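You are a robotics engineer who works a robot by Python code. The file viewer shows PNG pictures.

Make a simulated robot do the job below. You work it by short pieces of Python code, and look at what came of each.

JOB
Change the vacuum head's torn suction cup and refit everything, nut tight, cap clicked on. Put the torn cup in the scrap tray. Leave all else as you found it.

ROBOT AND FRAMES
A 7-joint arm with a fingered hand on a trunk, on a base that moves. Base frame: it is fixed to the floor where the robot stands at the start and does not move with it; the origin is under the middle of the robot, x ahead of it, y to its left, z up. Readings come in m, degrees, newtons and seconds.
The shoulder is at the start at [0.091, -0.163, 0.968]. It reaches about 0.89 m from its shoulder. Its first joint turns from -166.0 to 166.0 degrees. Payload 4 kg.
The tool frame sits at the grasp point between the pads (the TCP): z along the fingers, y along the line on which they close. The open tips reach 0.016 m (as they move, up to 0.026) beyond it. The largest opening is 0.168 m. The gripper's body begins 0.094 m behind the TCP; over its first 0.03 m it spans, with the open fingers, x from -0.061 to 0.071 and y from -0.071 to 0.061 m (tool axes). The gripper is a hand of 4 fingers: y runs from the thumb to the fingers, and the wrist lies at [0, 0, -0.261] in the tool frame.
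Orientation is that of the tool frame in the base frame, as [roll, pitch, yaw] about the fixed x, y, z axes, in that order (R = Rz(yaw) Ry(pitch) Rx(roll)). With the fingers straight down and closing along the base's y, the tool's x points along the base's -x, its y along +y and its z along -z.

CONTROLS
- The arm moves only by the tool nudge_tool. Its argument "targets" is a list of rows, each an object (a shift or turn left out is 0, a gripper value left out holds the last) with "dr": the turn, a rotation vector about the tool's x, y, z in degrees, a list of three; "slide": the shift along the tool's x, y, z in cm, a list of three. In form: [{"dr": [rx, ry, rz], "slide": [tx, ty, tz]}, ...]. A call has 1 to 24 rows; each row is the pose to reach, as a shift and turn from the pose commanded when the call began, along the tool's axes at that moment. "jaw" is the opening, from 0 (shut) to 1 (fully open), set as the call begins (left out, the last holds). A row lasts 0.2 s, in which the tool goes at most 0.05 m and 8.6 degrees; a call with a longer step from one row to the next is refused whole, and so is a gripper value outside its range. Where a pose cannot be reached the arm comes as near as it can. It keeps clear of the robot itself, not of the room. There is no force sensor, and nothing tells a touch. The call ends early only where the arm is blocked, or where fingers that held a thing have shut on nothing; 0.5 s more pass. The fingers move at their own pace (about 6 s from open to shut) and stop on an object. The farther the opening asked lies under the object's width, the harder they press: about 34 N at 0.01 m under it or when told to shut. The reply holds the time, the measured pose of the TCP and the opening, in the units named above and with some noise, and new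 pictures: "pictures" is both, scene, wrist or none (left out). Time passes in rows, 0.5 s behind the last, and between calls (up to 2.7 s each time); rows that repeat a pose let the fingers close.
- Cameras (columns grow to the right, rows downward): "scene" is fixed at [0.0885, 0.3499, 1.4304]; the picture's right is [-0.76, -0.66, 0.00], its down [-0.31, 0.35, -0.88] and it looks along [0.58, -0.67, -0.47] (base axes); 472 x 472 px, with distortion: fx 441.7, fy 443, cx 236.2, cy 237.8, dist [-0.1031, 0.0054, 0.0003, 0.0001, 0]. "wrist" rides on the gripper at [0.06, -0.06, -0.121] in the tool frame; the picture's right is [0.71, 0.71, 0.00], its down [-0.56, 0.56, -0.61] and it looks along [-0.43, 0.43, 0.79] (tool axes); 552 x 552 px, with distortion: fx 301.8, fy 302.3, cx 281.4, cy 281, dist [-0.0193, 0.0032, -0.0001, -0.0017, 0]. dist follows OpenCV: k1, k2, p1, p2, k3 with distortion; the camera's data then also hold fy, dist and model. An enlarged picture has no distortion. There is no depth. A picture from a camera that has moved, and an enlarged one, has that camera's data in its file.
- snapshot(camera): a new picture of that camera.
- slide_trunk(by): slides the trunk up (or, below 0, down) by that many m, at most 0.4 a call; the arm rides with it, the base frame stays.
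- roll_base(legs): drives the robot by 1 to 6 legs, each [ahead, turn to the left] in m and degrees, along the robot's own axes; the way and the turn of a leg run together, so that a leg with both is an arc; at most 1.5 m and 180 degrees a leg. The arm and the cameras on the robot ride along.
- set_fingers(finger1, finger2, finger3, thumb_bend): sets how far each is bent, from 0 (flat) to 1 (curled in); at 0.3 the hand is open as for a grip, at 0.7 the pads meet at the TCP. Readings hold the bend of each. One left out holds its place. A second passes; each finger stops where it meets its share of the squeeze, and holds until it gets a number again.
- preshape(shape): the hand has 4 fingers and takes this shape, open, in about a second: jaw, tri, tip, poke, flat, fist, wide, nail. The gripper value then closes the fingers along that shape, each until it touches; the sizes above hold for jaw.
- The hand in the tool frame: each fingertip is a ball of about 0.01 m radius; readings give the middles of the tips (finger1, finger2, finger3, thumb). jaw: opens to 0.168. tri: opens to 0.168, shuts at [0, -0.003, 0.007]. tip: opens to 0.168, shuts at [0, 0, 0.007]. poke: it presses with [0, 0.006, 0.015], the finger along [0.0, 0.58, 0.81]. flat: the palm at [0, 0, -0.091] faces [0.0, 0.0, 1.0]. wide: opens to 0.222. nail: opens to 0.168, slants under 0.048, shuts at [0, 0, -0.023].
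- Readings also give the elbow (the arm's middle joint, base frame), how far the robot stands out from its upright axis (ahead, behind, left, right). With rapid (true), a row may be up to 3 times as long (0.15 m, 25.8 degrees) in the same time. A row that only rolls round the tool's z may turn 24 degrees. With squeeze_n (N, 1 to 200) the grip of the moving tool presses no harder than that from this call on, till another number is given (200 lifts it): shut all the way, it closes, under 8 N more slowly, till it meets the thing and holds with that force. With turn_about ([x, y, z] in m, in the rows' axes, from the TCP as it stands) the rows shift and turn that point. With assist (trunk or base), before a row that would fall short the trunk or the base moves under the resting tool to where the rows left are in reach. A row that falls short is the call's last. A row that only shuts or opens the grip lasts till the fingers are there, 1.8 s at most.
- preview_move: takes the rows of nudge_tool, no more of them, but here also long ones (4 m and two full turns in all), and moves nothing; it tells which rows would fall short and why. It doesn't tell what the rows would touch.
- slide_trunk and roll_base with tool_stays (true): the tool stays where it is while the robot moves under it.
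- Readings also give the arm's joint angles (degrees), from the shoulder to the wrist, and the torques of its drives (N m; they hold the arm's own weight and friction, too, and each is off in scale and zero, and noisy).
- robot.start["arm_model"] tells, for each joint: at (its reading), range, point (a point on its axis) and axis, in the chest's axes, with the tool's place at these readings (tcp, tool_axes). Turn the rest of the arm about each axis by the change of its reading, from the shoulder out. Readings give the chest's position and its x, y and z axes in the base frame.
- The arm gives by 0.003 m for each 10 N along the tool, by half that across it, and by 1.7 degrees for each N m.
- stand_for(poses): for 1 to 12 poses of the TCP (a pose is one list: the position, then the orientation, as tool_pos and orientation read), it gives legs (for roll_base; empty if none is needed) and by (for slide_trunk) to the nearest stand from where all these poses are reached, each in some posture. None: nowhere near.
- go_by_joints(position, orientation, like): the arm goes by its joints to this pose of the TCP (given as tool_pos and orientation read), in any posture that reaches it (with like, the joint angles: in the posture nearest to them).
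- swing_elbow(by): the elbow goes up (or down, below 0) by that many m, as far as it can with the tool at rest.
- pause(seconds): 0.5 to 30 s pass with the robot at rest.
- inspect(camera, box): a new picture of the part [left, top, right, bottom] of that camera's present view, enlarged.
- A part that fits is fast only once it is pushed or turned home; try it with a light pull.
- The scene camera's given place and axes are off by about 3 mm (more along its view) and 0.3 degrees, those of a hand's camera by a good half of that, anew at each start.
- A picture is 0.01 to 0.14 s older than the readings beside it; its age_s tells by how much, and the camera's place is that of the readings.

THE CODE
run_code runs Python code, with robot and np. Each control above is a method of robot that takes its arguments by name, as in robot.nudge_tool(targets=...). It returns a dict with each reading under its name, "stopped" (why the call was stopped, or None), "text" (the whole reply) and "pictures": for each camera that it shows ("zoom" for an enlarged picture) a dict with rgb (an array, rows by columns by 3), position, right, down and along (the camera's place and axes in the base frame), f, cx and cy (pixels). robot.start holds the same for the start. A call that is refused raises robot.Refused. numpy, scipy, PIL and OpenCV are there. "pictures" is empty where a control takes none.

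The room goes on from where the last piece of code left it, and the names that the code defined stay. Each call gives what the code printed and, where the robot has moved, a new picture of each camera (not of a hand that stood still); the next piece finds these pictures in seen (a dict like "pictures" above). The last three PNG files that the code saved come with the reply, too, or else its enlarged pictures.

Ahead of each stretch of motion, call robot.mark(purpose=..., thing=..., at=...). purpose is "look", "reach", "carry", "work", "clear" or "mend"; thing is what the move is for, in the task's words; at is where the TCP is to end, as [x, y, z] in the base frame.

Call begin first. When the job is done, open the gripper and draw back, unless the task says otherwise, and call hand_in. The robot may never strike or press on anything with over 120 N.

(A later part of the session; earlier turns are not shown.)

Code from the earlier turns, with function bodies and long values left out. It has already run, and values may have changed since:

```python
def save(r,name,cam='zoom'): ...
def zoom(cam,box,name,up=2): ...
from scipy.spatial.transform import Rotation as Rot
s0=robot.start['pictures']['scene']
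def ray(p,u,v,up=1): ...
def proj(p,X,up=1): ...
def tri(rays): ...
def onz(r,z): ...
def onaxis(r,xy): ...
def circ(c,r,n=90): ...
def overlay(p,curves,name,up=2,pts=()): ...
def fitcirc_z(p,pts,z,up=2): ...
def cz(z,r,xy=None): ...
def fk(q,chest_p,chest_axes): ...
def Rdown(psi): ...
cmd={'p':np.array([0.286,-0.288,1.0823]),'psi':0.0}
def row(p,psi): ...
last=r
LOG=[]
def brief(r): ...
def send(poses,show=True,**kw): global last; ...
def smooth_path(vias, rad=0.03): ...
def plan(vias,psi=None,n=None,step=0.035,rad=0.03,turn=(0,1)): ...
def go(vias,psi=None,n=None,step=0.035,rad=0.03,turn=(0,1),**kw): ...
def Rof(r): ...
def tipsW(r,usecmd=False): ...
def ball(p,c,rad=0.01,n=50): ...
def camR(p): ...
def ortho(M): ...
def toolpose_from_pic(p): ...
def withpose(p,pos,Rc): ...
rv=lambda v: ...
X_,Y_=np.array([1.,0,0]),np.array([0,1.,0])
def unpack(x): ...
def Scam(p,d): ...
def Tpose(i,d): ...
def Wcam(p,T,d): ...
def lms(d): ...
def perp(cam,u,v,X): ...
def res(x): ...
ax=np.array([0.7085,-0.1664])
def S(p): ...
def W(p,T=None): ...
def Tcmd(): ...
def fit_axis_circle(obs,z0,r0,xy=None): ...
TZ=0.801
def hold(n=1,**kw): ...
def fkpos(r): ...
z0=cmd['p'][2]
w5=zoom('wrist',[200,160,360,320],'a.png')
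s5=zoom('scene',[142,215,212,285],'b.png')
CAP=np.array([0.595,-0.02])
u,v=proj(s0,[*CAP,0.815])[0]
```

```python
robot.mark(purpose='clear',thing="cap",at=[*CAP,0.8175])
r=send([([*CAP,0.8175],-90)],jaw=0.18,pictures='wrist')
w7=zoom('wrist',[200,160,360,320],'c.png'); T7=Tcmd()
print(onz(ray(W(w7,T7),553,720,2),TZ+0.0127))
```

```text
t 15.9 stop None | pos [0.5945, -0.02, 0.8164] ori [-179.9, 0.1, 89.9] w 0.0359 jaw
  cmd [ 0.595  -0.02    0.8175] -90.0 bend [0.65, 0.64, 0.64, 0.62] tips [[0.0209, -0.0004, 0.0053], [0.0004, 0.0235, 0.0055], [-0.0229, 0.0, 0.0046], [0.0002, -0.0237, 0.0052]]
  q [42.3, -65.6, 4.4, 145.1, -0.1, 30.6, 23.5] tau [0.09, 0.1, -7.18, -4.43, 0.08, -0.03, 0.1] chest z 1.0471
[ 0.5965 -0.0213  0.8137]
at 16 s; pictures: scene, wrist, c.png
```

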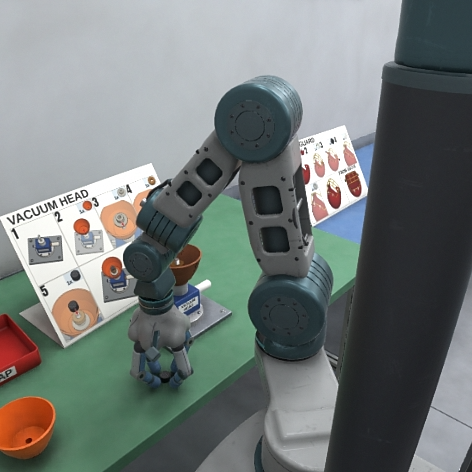

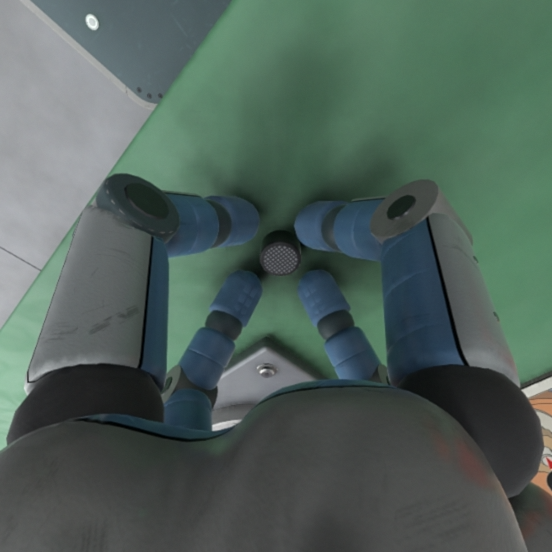

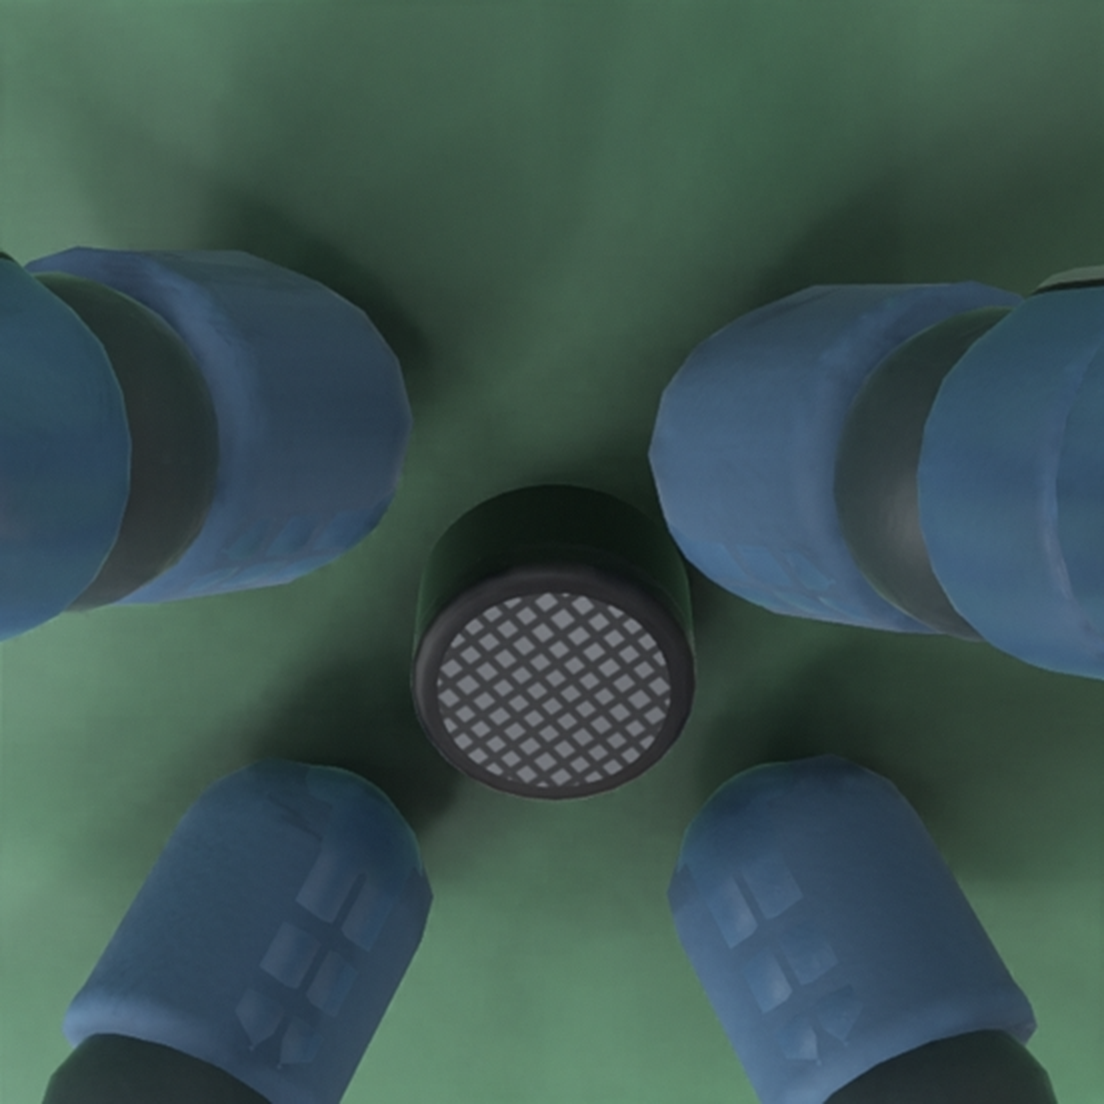

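```python
robot.mark(purpose='reach',thing="nut",at=[*ax,0.99])
ps=plan([[*CAP,0.99],[0.70,-0.155,1.02],[*ax,0.99]],n=24,rad=0.06)
ps=[(p,-90-180*min(1,max(0,(i+1-2)/22))) for i,(p,_) in enumerate(ps)]
pv=robot.preview_move(targets=[row(*q) for q in ps]); print(pv['text'])
print(np.array([np.r_[p,s] for p,s in ps]))
```

```text
every row is in reach
fingertips at the last pose, as now bent (base frame): [[0.709, -0.186, 0.984], [0.686, -0.166, 0.984], [0.709, -0.143, 0.985], [0.733, -0.166, 0.984]]
[[   0.595    -0.02      0.8193  -90.    ]
 [   0.595    -0.02      0.8246  -90.    ]
 [   0.595    -0.02      0.8334  -98.1818]
 [   0.595    -0.02      0.8458 -106.3636]
 [   0.595    -0.02      0.8618 -114.5455]
 [   0.595    -0.02      0.8803 -122.7273]
 [   0.595    -0.02      0.8991 -130.9091]
 [   0.595    -0.02      0.9178 -139.0909]
 [   0.5952   -0.0202    0.9365 -147.2727]
 [   0.597    -0.0226    0.9549 -155.4545]
 [   0.6016   -0.0285    0.9719 -163.6364]
 [   0.6093   -0.0384    0.9857 -171.8182]
 [   0.6192   -0.0511    0.9949 -180.    ]
 [   0.6303   -0.0653    1.     -188.1818]
 [   0.6416   -0.0799    1.0033 -196.3636]
 [   0.6529   -0.0944    1.0065 -204.5455]
 [   0.6642   -0.1089    1.0097 -212.7273]
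 [   0.6756   -0.1236    1.0121 -220.9091]
 [   0.6869   -0.1383    1.0121 -229.0909]
 [   0.6964   -0.1506    1.0088 -237.2727]
 [   0.703    -0.1591    1.0028 -245.4545]
 [   0.7065   -0.1637    0.9962 -253.6364]
 [   0.708    -0.1658    0.9916 -261.8182]
 [   0.7085   -0.1664    0.99   -270.    ]]
at 16 s; pictures: scene, wrist
```

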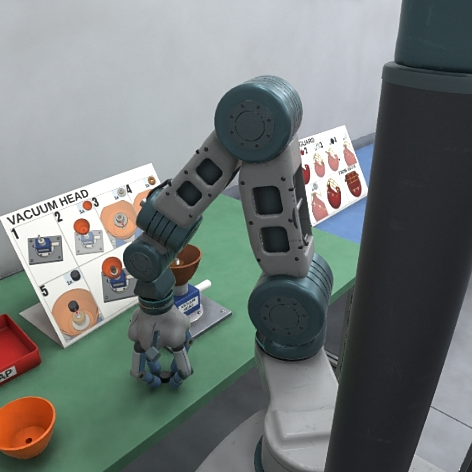

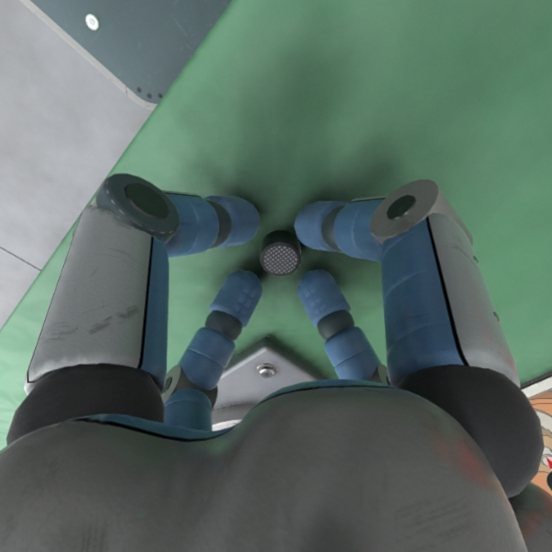

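```python
CAPm=onz(ray(W(w7,T7),554,690,2),TZ+0.0127); print(CAPm)
r=send(ps)
w8=zoom('wrist',[200,160,360,320],'a.png'); T8=Tcmd()
s8=zoom('scene',[142,215,212,285],'b.png')
overlay(W(w8,T8),[cz(0.9588,0.004),cz(0.9487,0.0138),cz(0.9256,0.02)],'a.png')
def szoom(X,half=35,name='b.png',dv=0):
    u,v=proj(S(s0),X)[0]; u=int(np.clip(u,half,472-half)); v=int(np.clip(v+dv,half,472-half)); return zoom('scene',[u-half,v-half,u+half,v+half],name)
s8b=szoom([*CAP,0.81],30,'c.png')
overlay(S(s8b),[cz(TZ+0.0127,0.0085,CAP),cz(TZ,0.0104,CAP)],'c.png')
```

```text
[ 0.5947 -0.0194  0.8137]
t 21.1 stop None | pos [0.7091, -0.1668, 0.9883] ori [179.9, 0.2, -90.1] w 0.0298 jaw
  cmd [ 0.7085 -0.1664  0.99  ] -270.0 bend [0.63, 0.63, 0.63, 0.63] tips [[0.0243, 0.0006, 0.0074], [-0.0003, 0.0242, 0.0059], [-0.024, 0.0002, 0.0074], [0.0002, -0.0246, 0.0076]]
  q [47.8, -40.2, 4.9, 103.6, -0.7, 71.7, 173.1] tau [0.13, -0.35, -9.92, -7.25, 0.11, -0.01, 0.08] chest z 1.0478
at 21 s; pictures: scene, wrist, b.png, a.png, c.png
```

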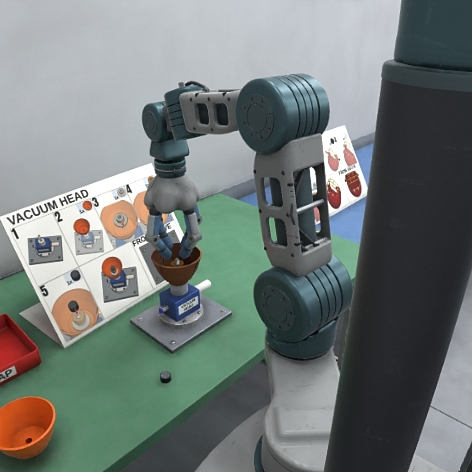

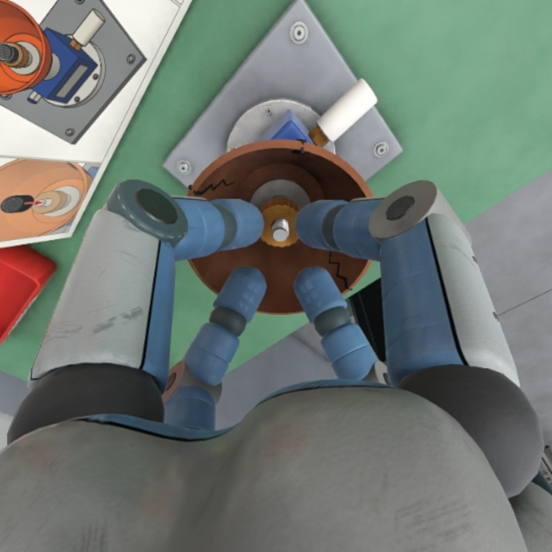

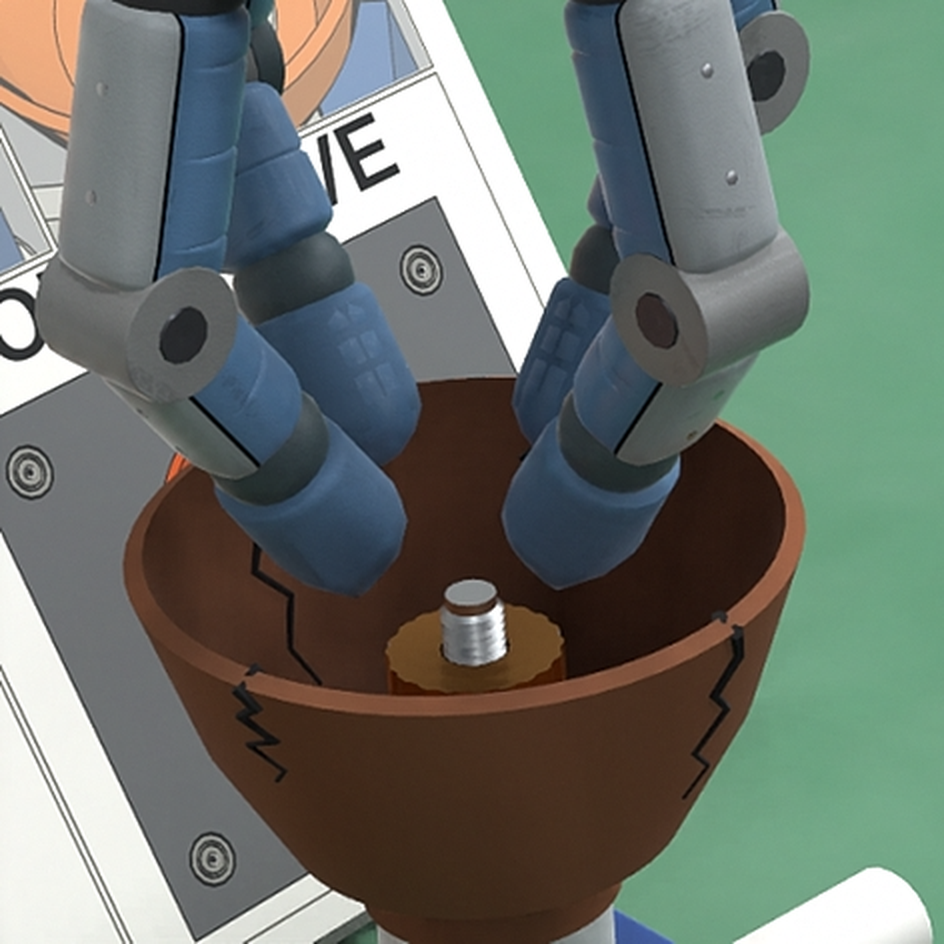

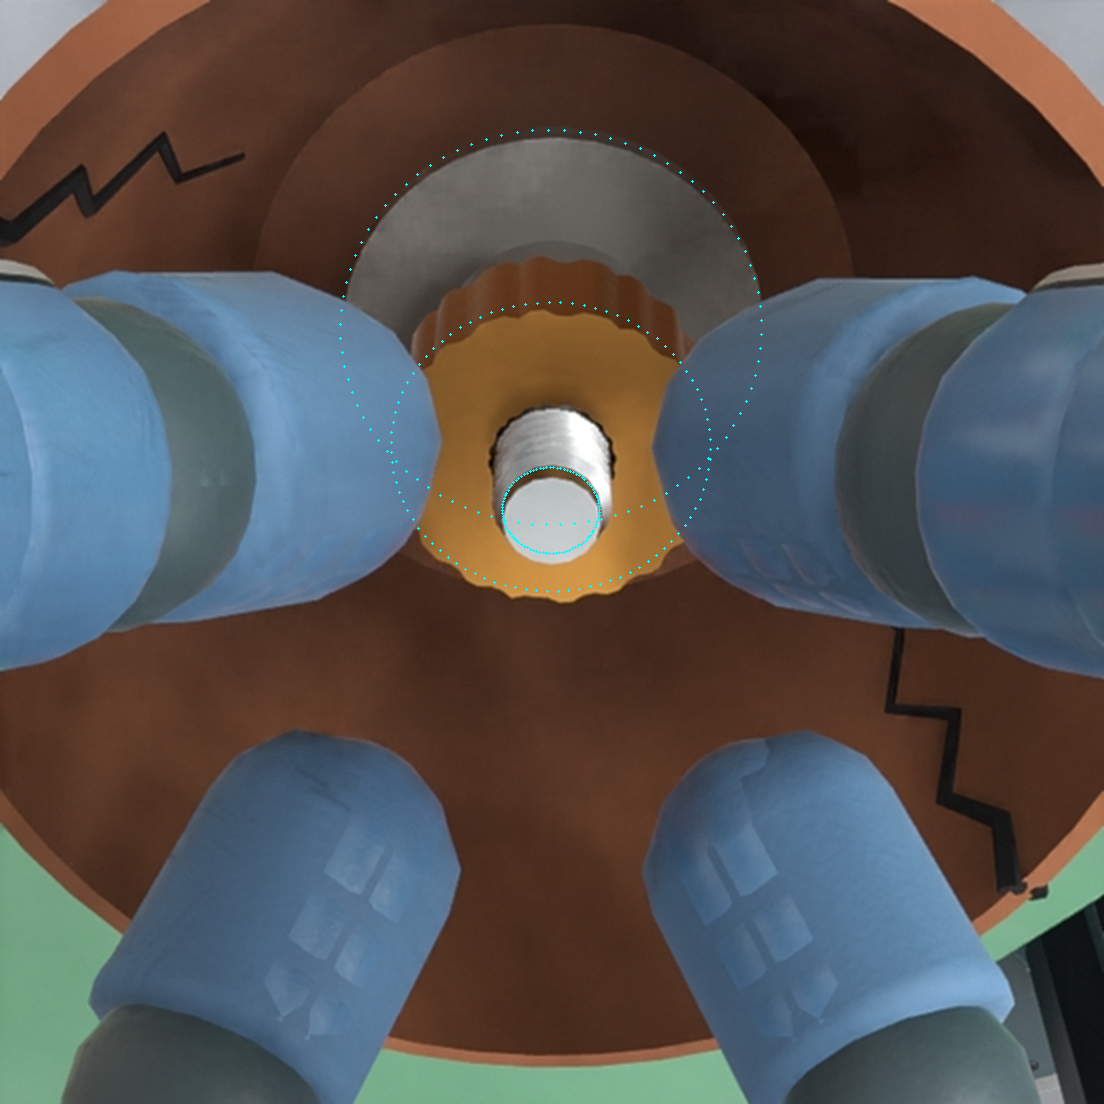

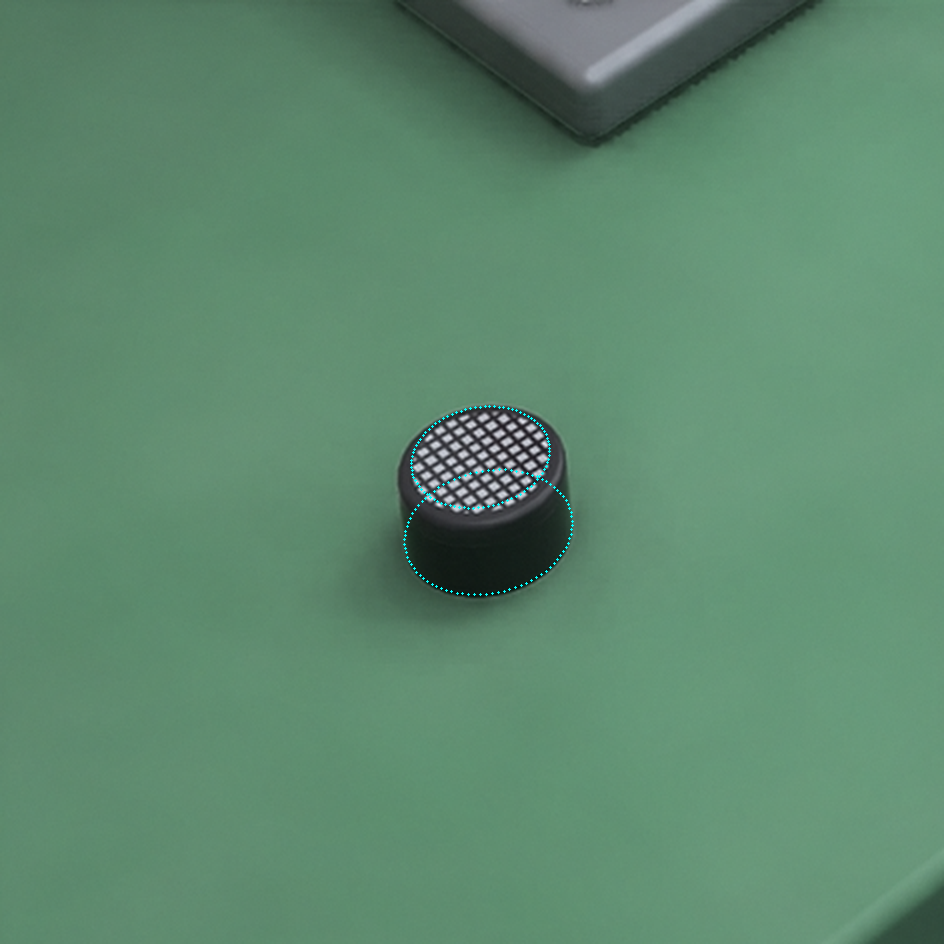

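```python
axn=ax+np.array([-0.0004,0.0004])
robot.mark(purpose='reach',thing="nut",at=[*axn,0.9545])
r=send([([*axn,z],-265) for z in (0.980,0.968,0.959,0.9545)])
def look(tag=None,wb=[200,160,360,320],sb=[142,222,212,292],curves=None):
    w=zoom('wrist',wb,'a.png'); s=zoom('scene',sb,'b.png')
    Ww=W(w,Tcmd())
    if curves: overlay(Ww,curves,'a.png')
    return Ww,S(s)
W9,S9=look(curves=[cz(0.9588,0.004),cz(0.9487,0.0138)])
```

```text
t 22.4 stop None | pos [0.7089, -0.1652, 0.959] ori [-180.0, 0.2, -85.0] w 0.0301 jaw
  cmd [ 0.7081 -0.166   0.9545] -265.0 bend [0.64, 0.64, 0.64, 0.63] tips [[0.0228, -0.0005, 0.0055], [0.0002, 0.0228, 0.0061], [-0.023, 0.0004, 0.0067], [0.0001, -0.024, 0.0059]]
  q [48.5, -41.2, 6.6, 107.7, -0.5, 65.7, 168.2] tau [0.16, 0.07, -5.6, -3.79, -0.11, -0.01, 0.12] chest z 1.048
at 22 s; pictures: scene, wrist, b.png, a.png
```

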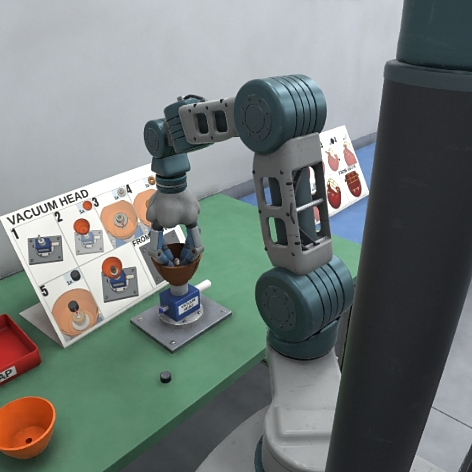

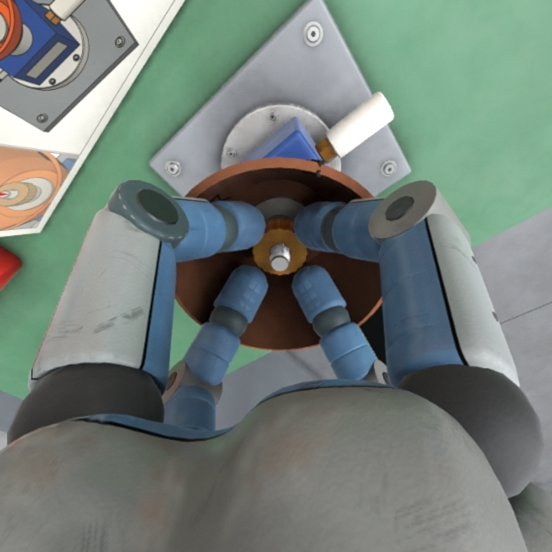

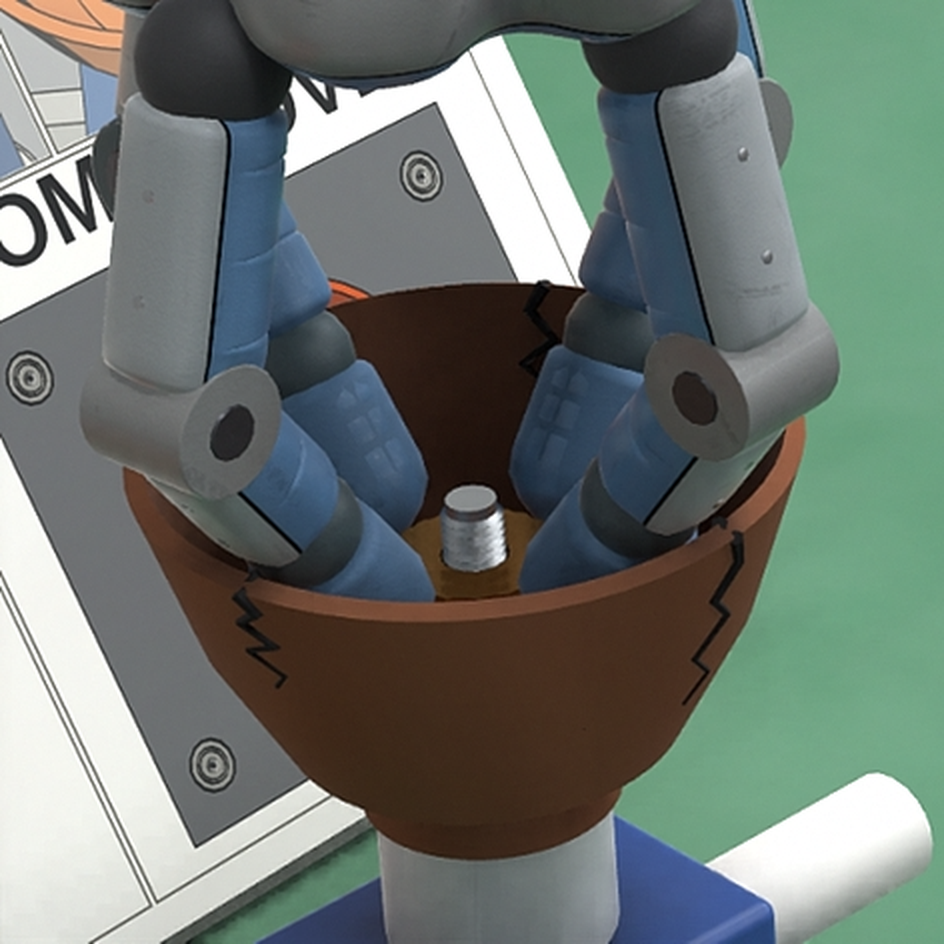

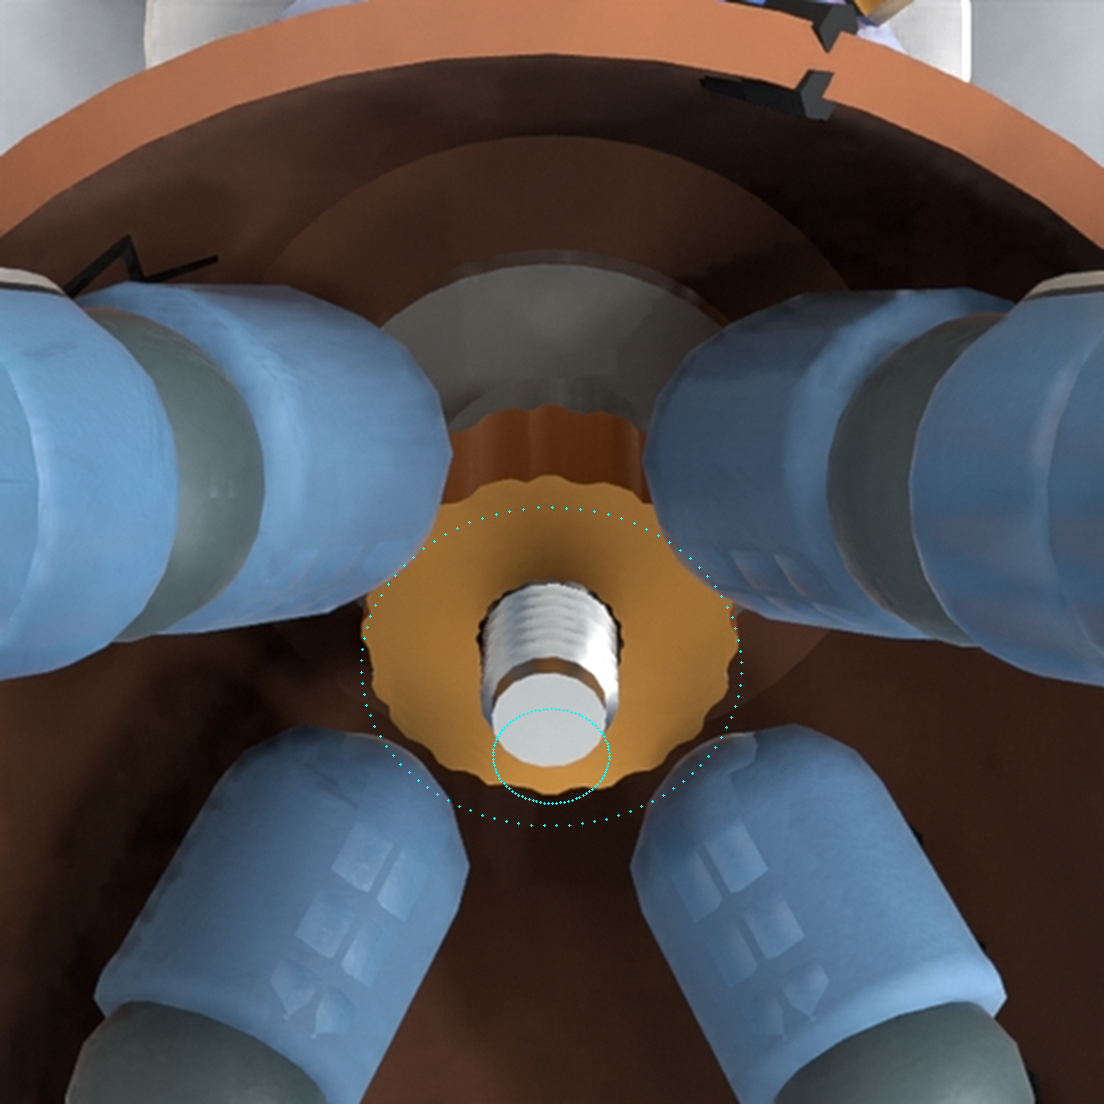

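```python
robot.mark(purpose='work',thing="nut",at=[*axn,0.955])
r=send([([*axn,0.955],-265)],jaw=0.0,squeeze_n=34)
print(fkpos(r))
W10,S10=look(curves=[cz(0.9588,0.004),cz(0.9487,0.0138)])
```

```text
t 23.5 stop None | pos [0.7089, -0.165, 0.9595] ori [-179.9, 0.1, -84.9] w 0.0243 jaw
  cmd [ 0.7081 -0.166   0.955 ] -265.0 bend [0.7, 0.7, 0.7, 0.65] tips [[0.0133, -0.0002, 0.0034], [0.0006, 0.0128, 0.0018], [-0.0118, 0.0001, 0.0026], [-0.0004, -0.0129, 0.0021]]
  q [48.5, -41.3, 6.5, 107.7, -0.4, 65.7, 168.0] tau [0.52, -0.43, -5.44, -3.07, 0.16, -0.12, 0.13] chest z 1.0479
[ 0.708  -0.1654  0.9594]
at 23 s; pictures: scene, wrist, b.png, a.png
```

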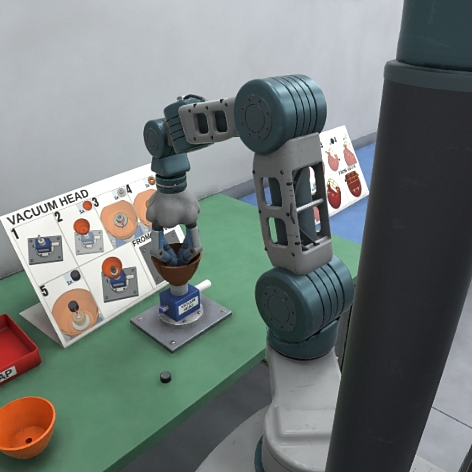

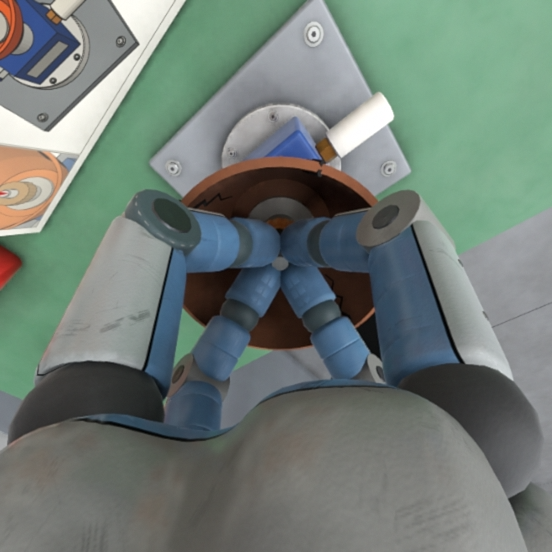

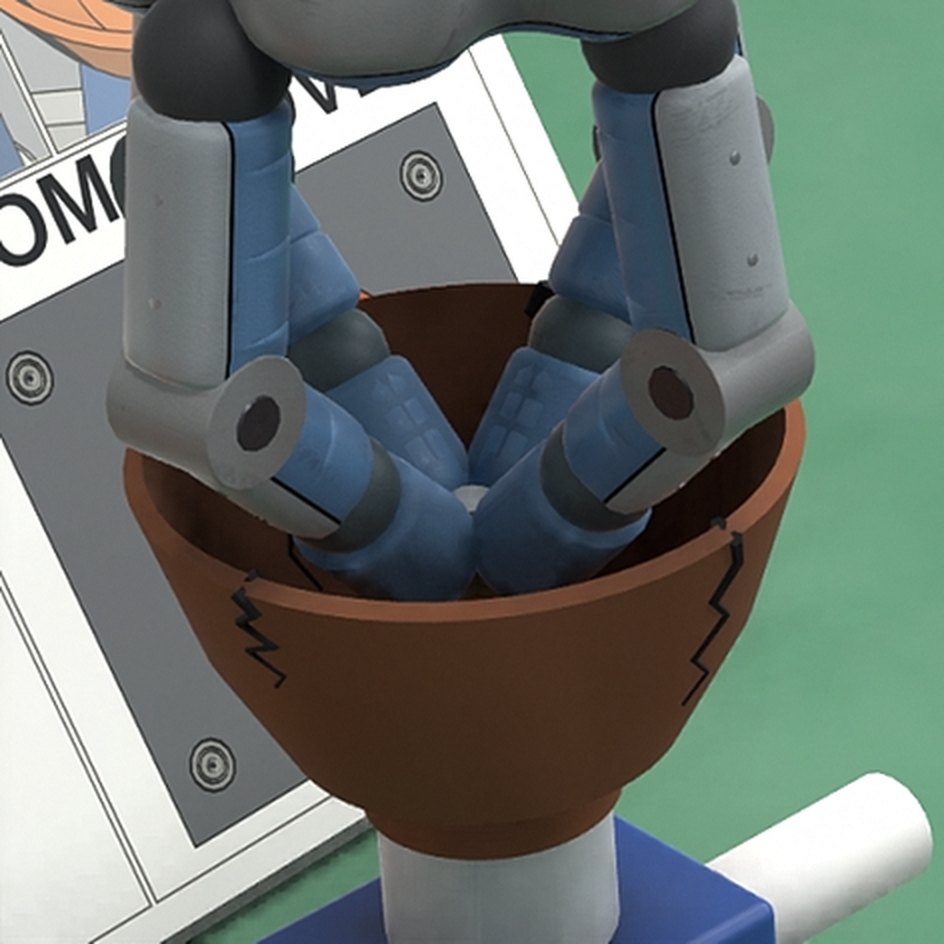

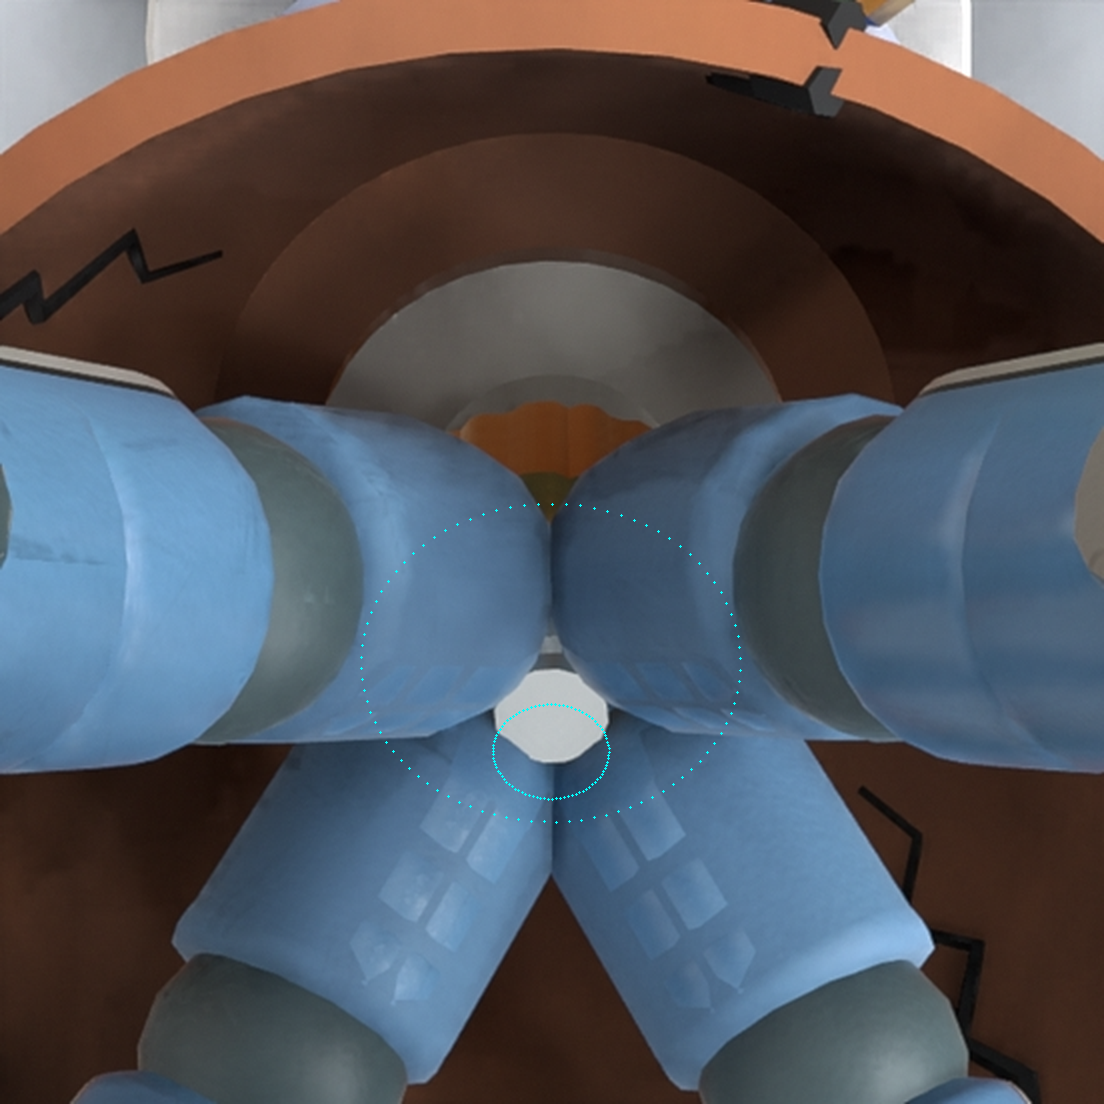

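```python
def knuckle(r,z=0.007,b=(0.044,-0.096),L1=0.056,L2=0.0598):
    b=np.array(b); t=np.array([r,z]); D=np.linalg.norm(t-b); e=(t-b)/D
    a=(L1*L1-L2*L2+D*D)/(2*D); h=np.sqrt(max(L1*L1-a*a,0)); n=np.array([e[1],-e[0]])
    return b+a*e+h*n
print(knuckle(0.027),knuckle(0.0926))
FD=[X_,Y_,-X_,-Y_]; Z_=np.array([0,0,1.])
KT=np.array([-1,-1,0])/np.sqrt(2)
def Rpt(psi,tau): return Rdown(psi)@rv(KT*np.radians(tau))
def seg(p,R,i,r,z=0.007):
    k=knuckle(r,z); t=np.linspace(0,1,60)[:,None]
    return p+((FD[i]*r+Z_*z)*(1-t)+(FD[i]*k[0]+Z_*k[1])*t)@R.T
PROF=np.array([[0.029,0.9235],[0.0415,0.944],[0.0498,0.9702]]); PP=np.vstack([np.linspace(PROF[i],PROF[i+1],60) for i in range(2)])
def dcup(P,dz=0):
    q=np.c_[np.linalg.norm(P[:,:2]-ax,axis=1),P[:,2]-dz]; return np.linalg.norm(q[:,None]-PP[None],axis=2).min()
print('at the block',dcup(seg(np.r_[ax,0.9592],Rdown(0),0,0.0232,0.006)),'free at cap',dcup(seg(np.r_[ax,0.9662],Rdown(0),0,0.027)))
def pinch_pose(P,psi,tau,r):
    R=Rpt(psi,tau); return np.array(P,float)-R@np.array([-r/2,r/2,0.007]),R
for name,zc,ro in (('nut',0.9435,0.0138),('sleeve',0.935,0.0105)):
    for tau in (0,5,10,15,20,24):
        out=[]
        for gap in (0.0015,0,-0.002):
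            r_=(ro+0.0095+gap)*np.sqrt(2); p,R=pinch_pose([*ax,zc],0,tau,(ro+0.008)*np.sqrt(2))
            out.append(round(dcup(seg(p,R,1,r_)),4))
        print(name,tau,out)
```

```text
[ 0.0606 -0.0425] [ 0.0769 -0.0507]
at the block 0.011218212960364843 free at cap 0.012708340364716242
nut 0 [np.float64(0.0097), np.float64(0.0108), np.float64(0.0123)]
nut 5 [np.float64(0.0111), np.float64(0.0122), np.float64(0.0137)]
nut 10 [np.float64(0.0123), np.float64(0.0134), np.float64(0.0148)]
nut 15 [np.float64(0.0132), np.float64(0.0142), np.float64(0.0155)]
nut 20 [np.float64(0.0138), np.float64(0.0147), np.float64(0.0159)]
nut 24 [np.float64(0.014), np.float64(0.0149), np.float64(0.016)]
sleeve 0 [np.float64(0.0066), np.float64(0.0076), np.float64(0.0091)]
sleeve 5 [np.float64(0.0087), np.float64(0.0097), np.float64(0.0111)]
sleeve 10 [np.float64(0.0104), np.float64(0.0114), np.float64(0.0127)]
sleeve 15 [np.float64(0.0117), np.float64(0.0126), np.float64(0.0139)]
sleeve 20 [np.float64(0.0126), np.float64(0.0134), np.float64(0.0146)]
sleeve 24 [np.float64(0.0129), np.float64(0.0138), np.float64(0.0149)]
at 23 s; pictures: none, as the robot has not moved
```

```python
cmd['R']=Rdown(cmd['psi'])
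def rows_of(poses):
    out=[];prev=np.zeros(3)
    for p,R in poses:
        v=Rot.from_matrix(cmd['R'].T@R).as_rotvec(); n=np.linalg.norm(v)
        if n>1e-9:
            alt=v*(1-2*np.pi/n)
            if np.linalg.norm(alt-prev)<np.linalg.norm(v-prev): v=alt
        prev=v
        out.append({'slide':[float(x) for x in cmd['R'].T@(np.array(p)-cmd['p'])*100],'dr':[float(x) for x in np.degrees(v)]})
    return out
def sendR(poses,show=True,psi=None,**kw):
    global last
    r=robot.nudge_tool(targets=rows_of(poses),**kw); last=r
    cmd['p']=np.array(poses[-1][0],float); cmd['R']=np.array(poses[-1][1])
    if psi is not None: cmd['psi']=psi
    LOG.append((cmd['p'].copy(),cmd['R'].copy(),{k:v for k,v in r.items() if k!='pictures'}))
    if r['stopped']: print('STOPPED:',r['text'])
    elif show: brief(r); print('  fk-cmd',fkpos(r)-cmd['p'],'meas-cmd',np.array(r['tool_pos'])-cmd['p'],'rot err',np.degrees(Rot.from_matrix(Rof(r)@cmd['R'].T).as_rotvec()).round(2))
    return r
def send(poses,**kw): return sendR([(p,Rdown(s)) for p,s in poses],psi=float(poses[-1][1]),**kw)
def Tcmd(): return cmd['p'].copy(),cmd['R'].copy()
def bend_of(r): return 0.3+(0.094-r)/0.21
def fingers(**kw):
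    global last
    r=robot.set_fingers(**kw); last=r; brief(r); return r
robot.mark(purpose='mend',thing="nut",at=[*ax,0.993])
r=send([([*ax,z],-265) for z in (0.959,0.961,0.968,0.982,0.993)],jaw=0.30,squeeze_n=34,pictures='none')
r=fingers(finger1=0.3,thumb_bend=0.3)
```

```text
t 25.0 stop None | pos [0.7087, -0.1663, 0.993] ori [179.9, 0.3, -85.0] w 0.0477 jaw
  cmd [ 0.7085 -0.1664  0.993 ] -265.0 bend [0.61, 0.62, 0.62, 0.58] tips [[0.0286, 0.0004, 0.0049], [0.0003, 0.0283, 0.0042], [-0.0276, 0.0005, 0.0046], [0.0002, -0.0309, 0.0051]]
  q [47.3, -39.5, 4.5, 103.3, -0.6, 72.4, 167.8] tau [-0.28, 0.02, -9.35, -7.29, 0.12, 0.0, 0.08] chest z 1.0478
  fk-cmd [-0.0002  0.0002 -0.0008] meas-cmd [0.0002 0.0001 0.    ] rot err [0.29 0.13 0.  ]
t 26.3 stop None | pos [0.7088, -0.1662, 0.9928] ori [179.9, 0.3, -84.9] w 0.1066 fingers
  cmd [ 0.7085 -0.1664  0.993 ] -265.0 bend [0.37, 0.58, 0.58, 0.3] tips [[0.0799, -0.0001, 0.0085], [0.0, 0.0352, 0.0069], [-0.034, 0.0001, 0.0067], [0.0005, -0.0932, 0.0072]]
  q [47.3, -39.5, 4.5, 103.3, -0.6, 72.4, 167.8] tau [0.27, -0.07, -9.65, -7.27, 0.02, -0.11, 0.12] chest z 1.0478
at 26 s; pictures: scene, wrist
```

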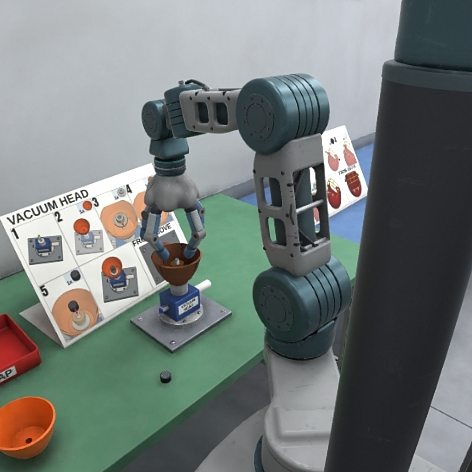

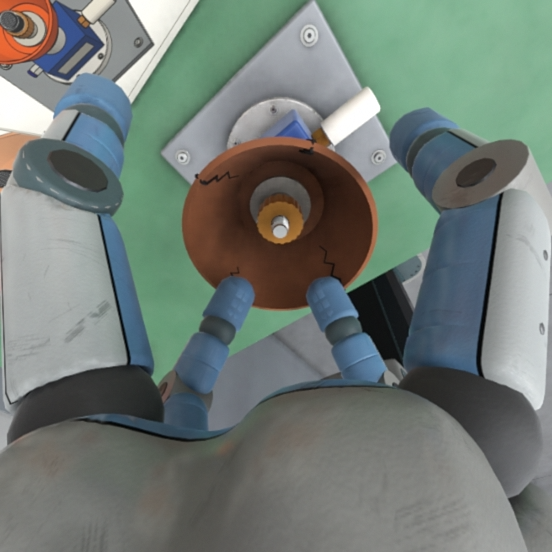

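```python
RN=0.0305; TN=15; ZN=0.9435
def pp(z,psi,tau=TN,r=RN,xy=None): return pinch_pose([*(ax if xy is None else xy),z],psi,tau,r)
from scipy.spatial.transform import Slerp
def interp(Ta,Tb,ts):
    sl=Slerp([0,1],Rot.from_matrix([Ta[1],Tb[1]])); return [(Ta[0]*(1-t)+Tb[0]*t,sl(t).as_matrix()) for t in ts]
app=interp(Tcmd(),pp(0.972,-255),[0.15,0.5,0.85])+[pp(0.968,-255),pp(0.960,-255)]
for T in app: print(T[0],[round(dcup(seg(T[0],T[1],i,r_)),4) for i,r_ in enumerate((0.08,0.035,0.035,0.094))])
arc=[pp(ZN,s) for s in np.linspace(-255,60,19)]
print(robot.preview_move(targets=rows_of(app+arc))['text'])
```

```text
[ 0.7114 -0.1681  0.99  ] [np.float64(0.0338), np.float64(0.0222), np.float64(0.0215), np.float64(0.0477)]
[ 0.7183 -0.1721  0.9831] [np.float64(0.0369), np.float64(0.024), np.float64(0.0223), np.float64(0.0502)]
[ 0.7252 -0.176   0.9762] [np.float64(0.0438), np.float64(0.0246), np.float64(0.0236), np.float64(0.0539)]
[ 0.7281 -0.1777  0.9692] [np.float64(0.0482), np.float64(0.0225), np.float64(0.0225), np.float64(0.0555)]
[ 0.7281 -0.1777  0.9612] [np.float64(0.0498), np.float64(0.0195), np.float64(0.0195), np.float64(0.0548)]
every row is in reach
fingertips at the last pose, as now bent (base frame): [[0.674, -0.252, 0.921], [0.684, -0.17, 0.944], [0.732, -0.158, 0.944], [0.794, -0.231, 0.92]]
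at 26 s; pictures: scene, wrist
```

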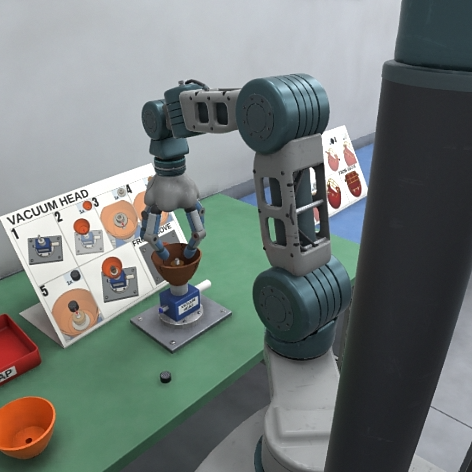

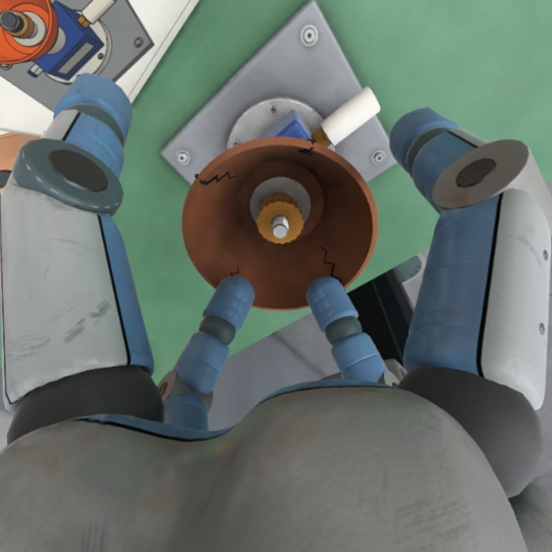

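```python
app=interp(Tcmd(),pp(0.972,-265),[0.15,0.5,0.85])+[pp(0.967,-265),pp(0.958,-265)]
arc=[pp(ZN,s) for s in np.linspace(-265,60,19)]
pv=robot.preview_move(targets=rows_of(app+arc))['text']; print(pv)
assert pv.startswith('every')
robot.mark(purpose='reach',thing="nut",at=list(pp(ZN,-265)[0]))
r=sendR(app,psi=-265)
WB=[190,190,370,370]
W11,S11=look(wb=WB,curves=[cz(0.9588,0.004),cz(0.9487,0.0138)])
```

```text
every row is in reach
fingertips at the last pose, as now bent (base frame): [[0.674, -0.252, 0.921], [0.684, -0.17, 0.944], [0.732, -0.158, 0.944], [0.794, -0.231, 0.92]]
t 27.8 stop None | pos [0.7248, -0.1799, 0.9578] ori [169.1, 10.6, -85.9] w 0.1168 fingers
  cmd [ 0.7258 -0.181   0.9592] -265 bend [0.3, 0.58, 0.58, 0.3] tips [[0.0923, 0.0, 0.0073], [0.0, 0.0352, 0.0069], [-0.034, 0.0001, 0.0067], [0.0005, -0.0932, 0.0072]]
  q [21.0, 7.6, 20.3, 91.7, -22.9, 82.4, 168.6] tau [0.41, -0.57, -12.43, -6.25, -0.15, 0.23, 0.1] chest z 1.0478
  fk-cmd [-0.0008  0.0006 -0.0012] meas-cmd [-0.001   0.0011 -0.0014] rot err [0.04 0.17 0.12]
at 28 s; pictures: scene, wrist, b.png, a.png
```

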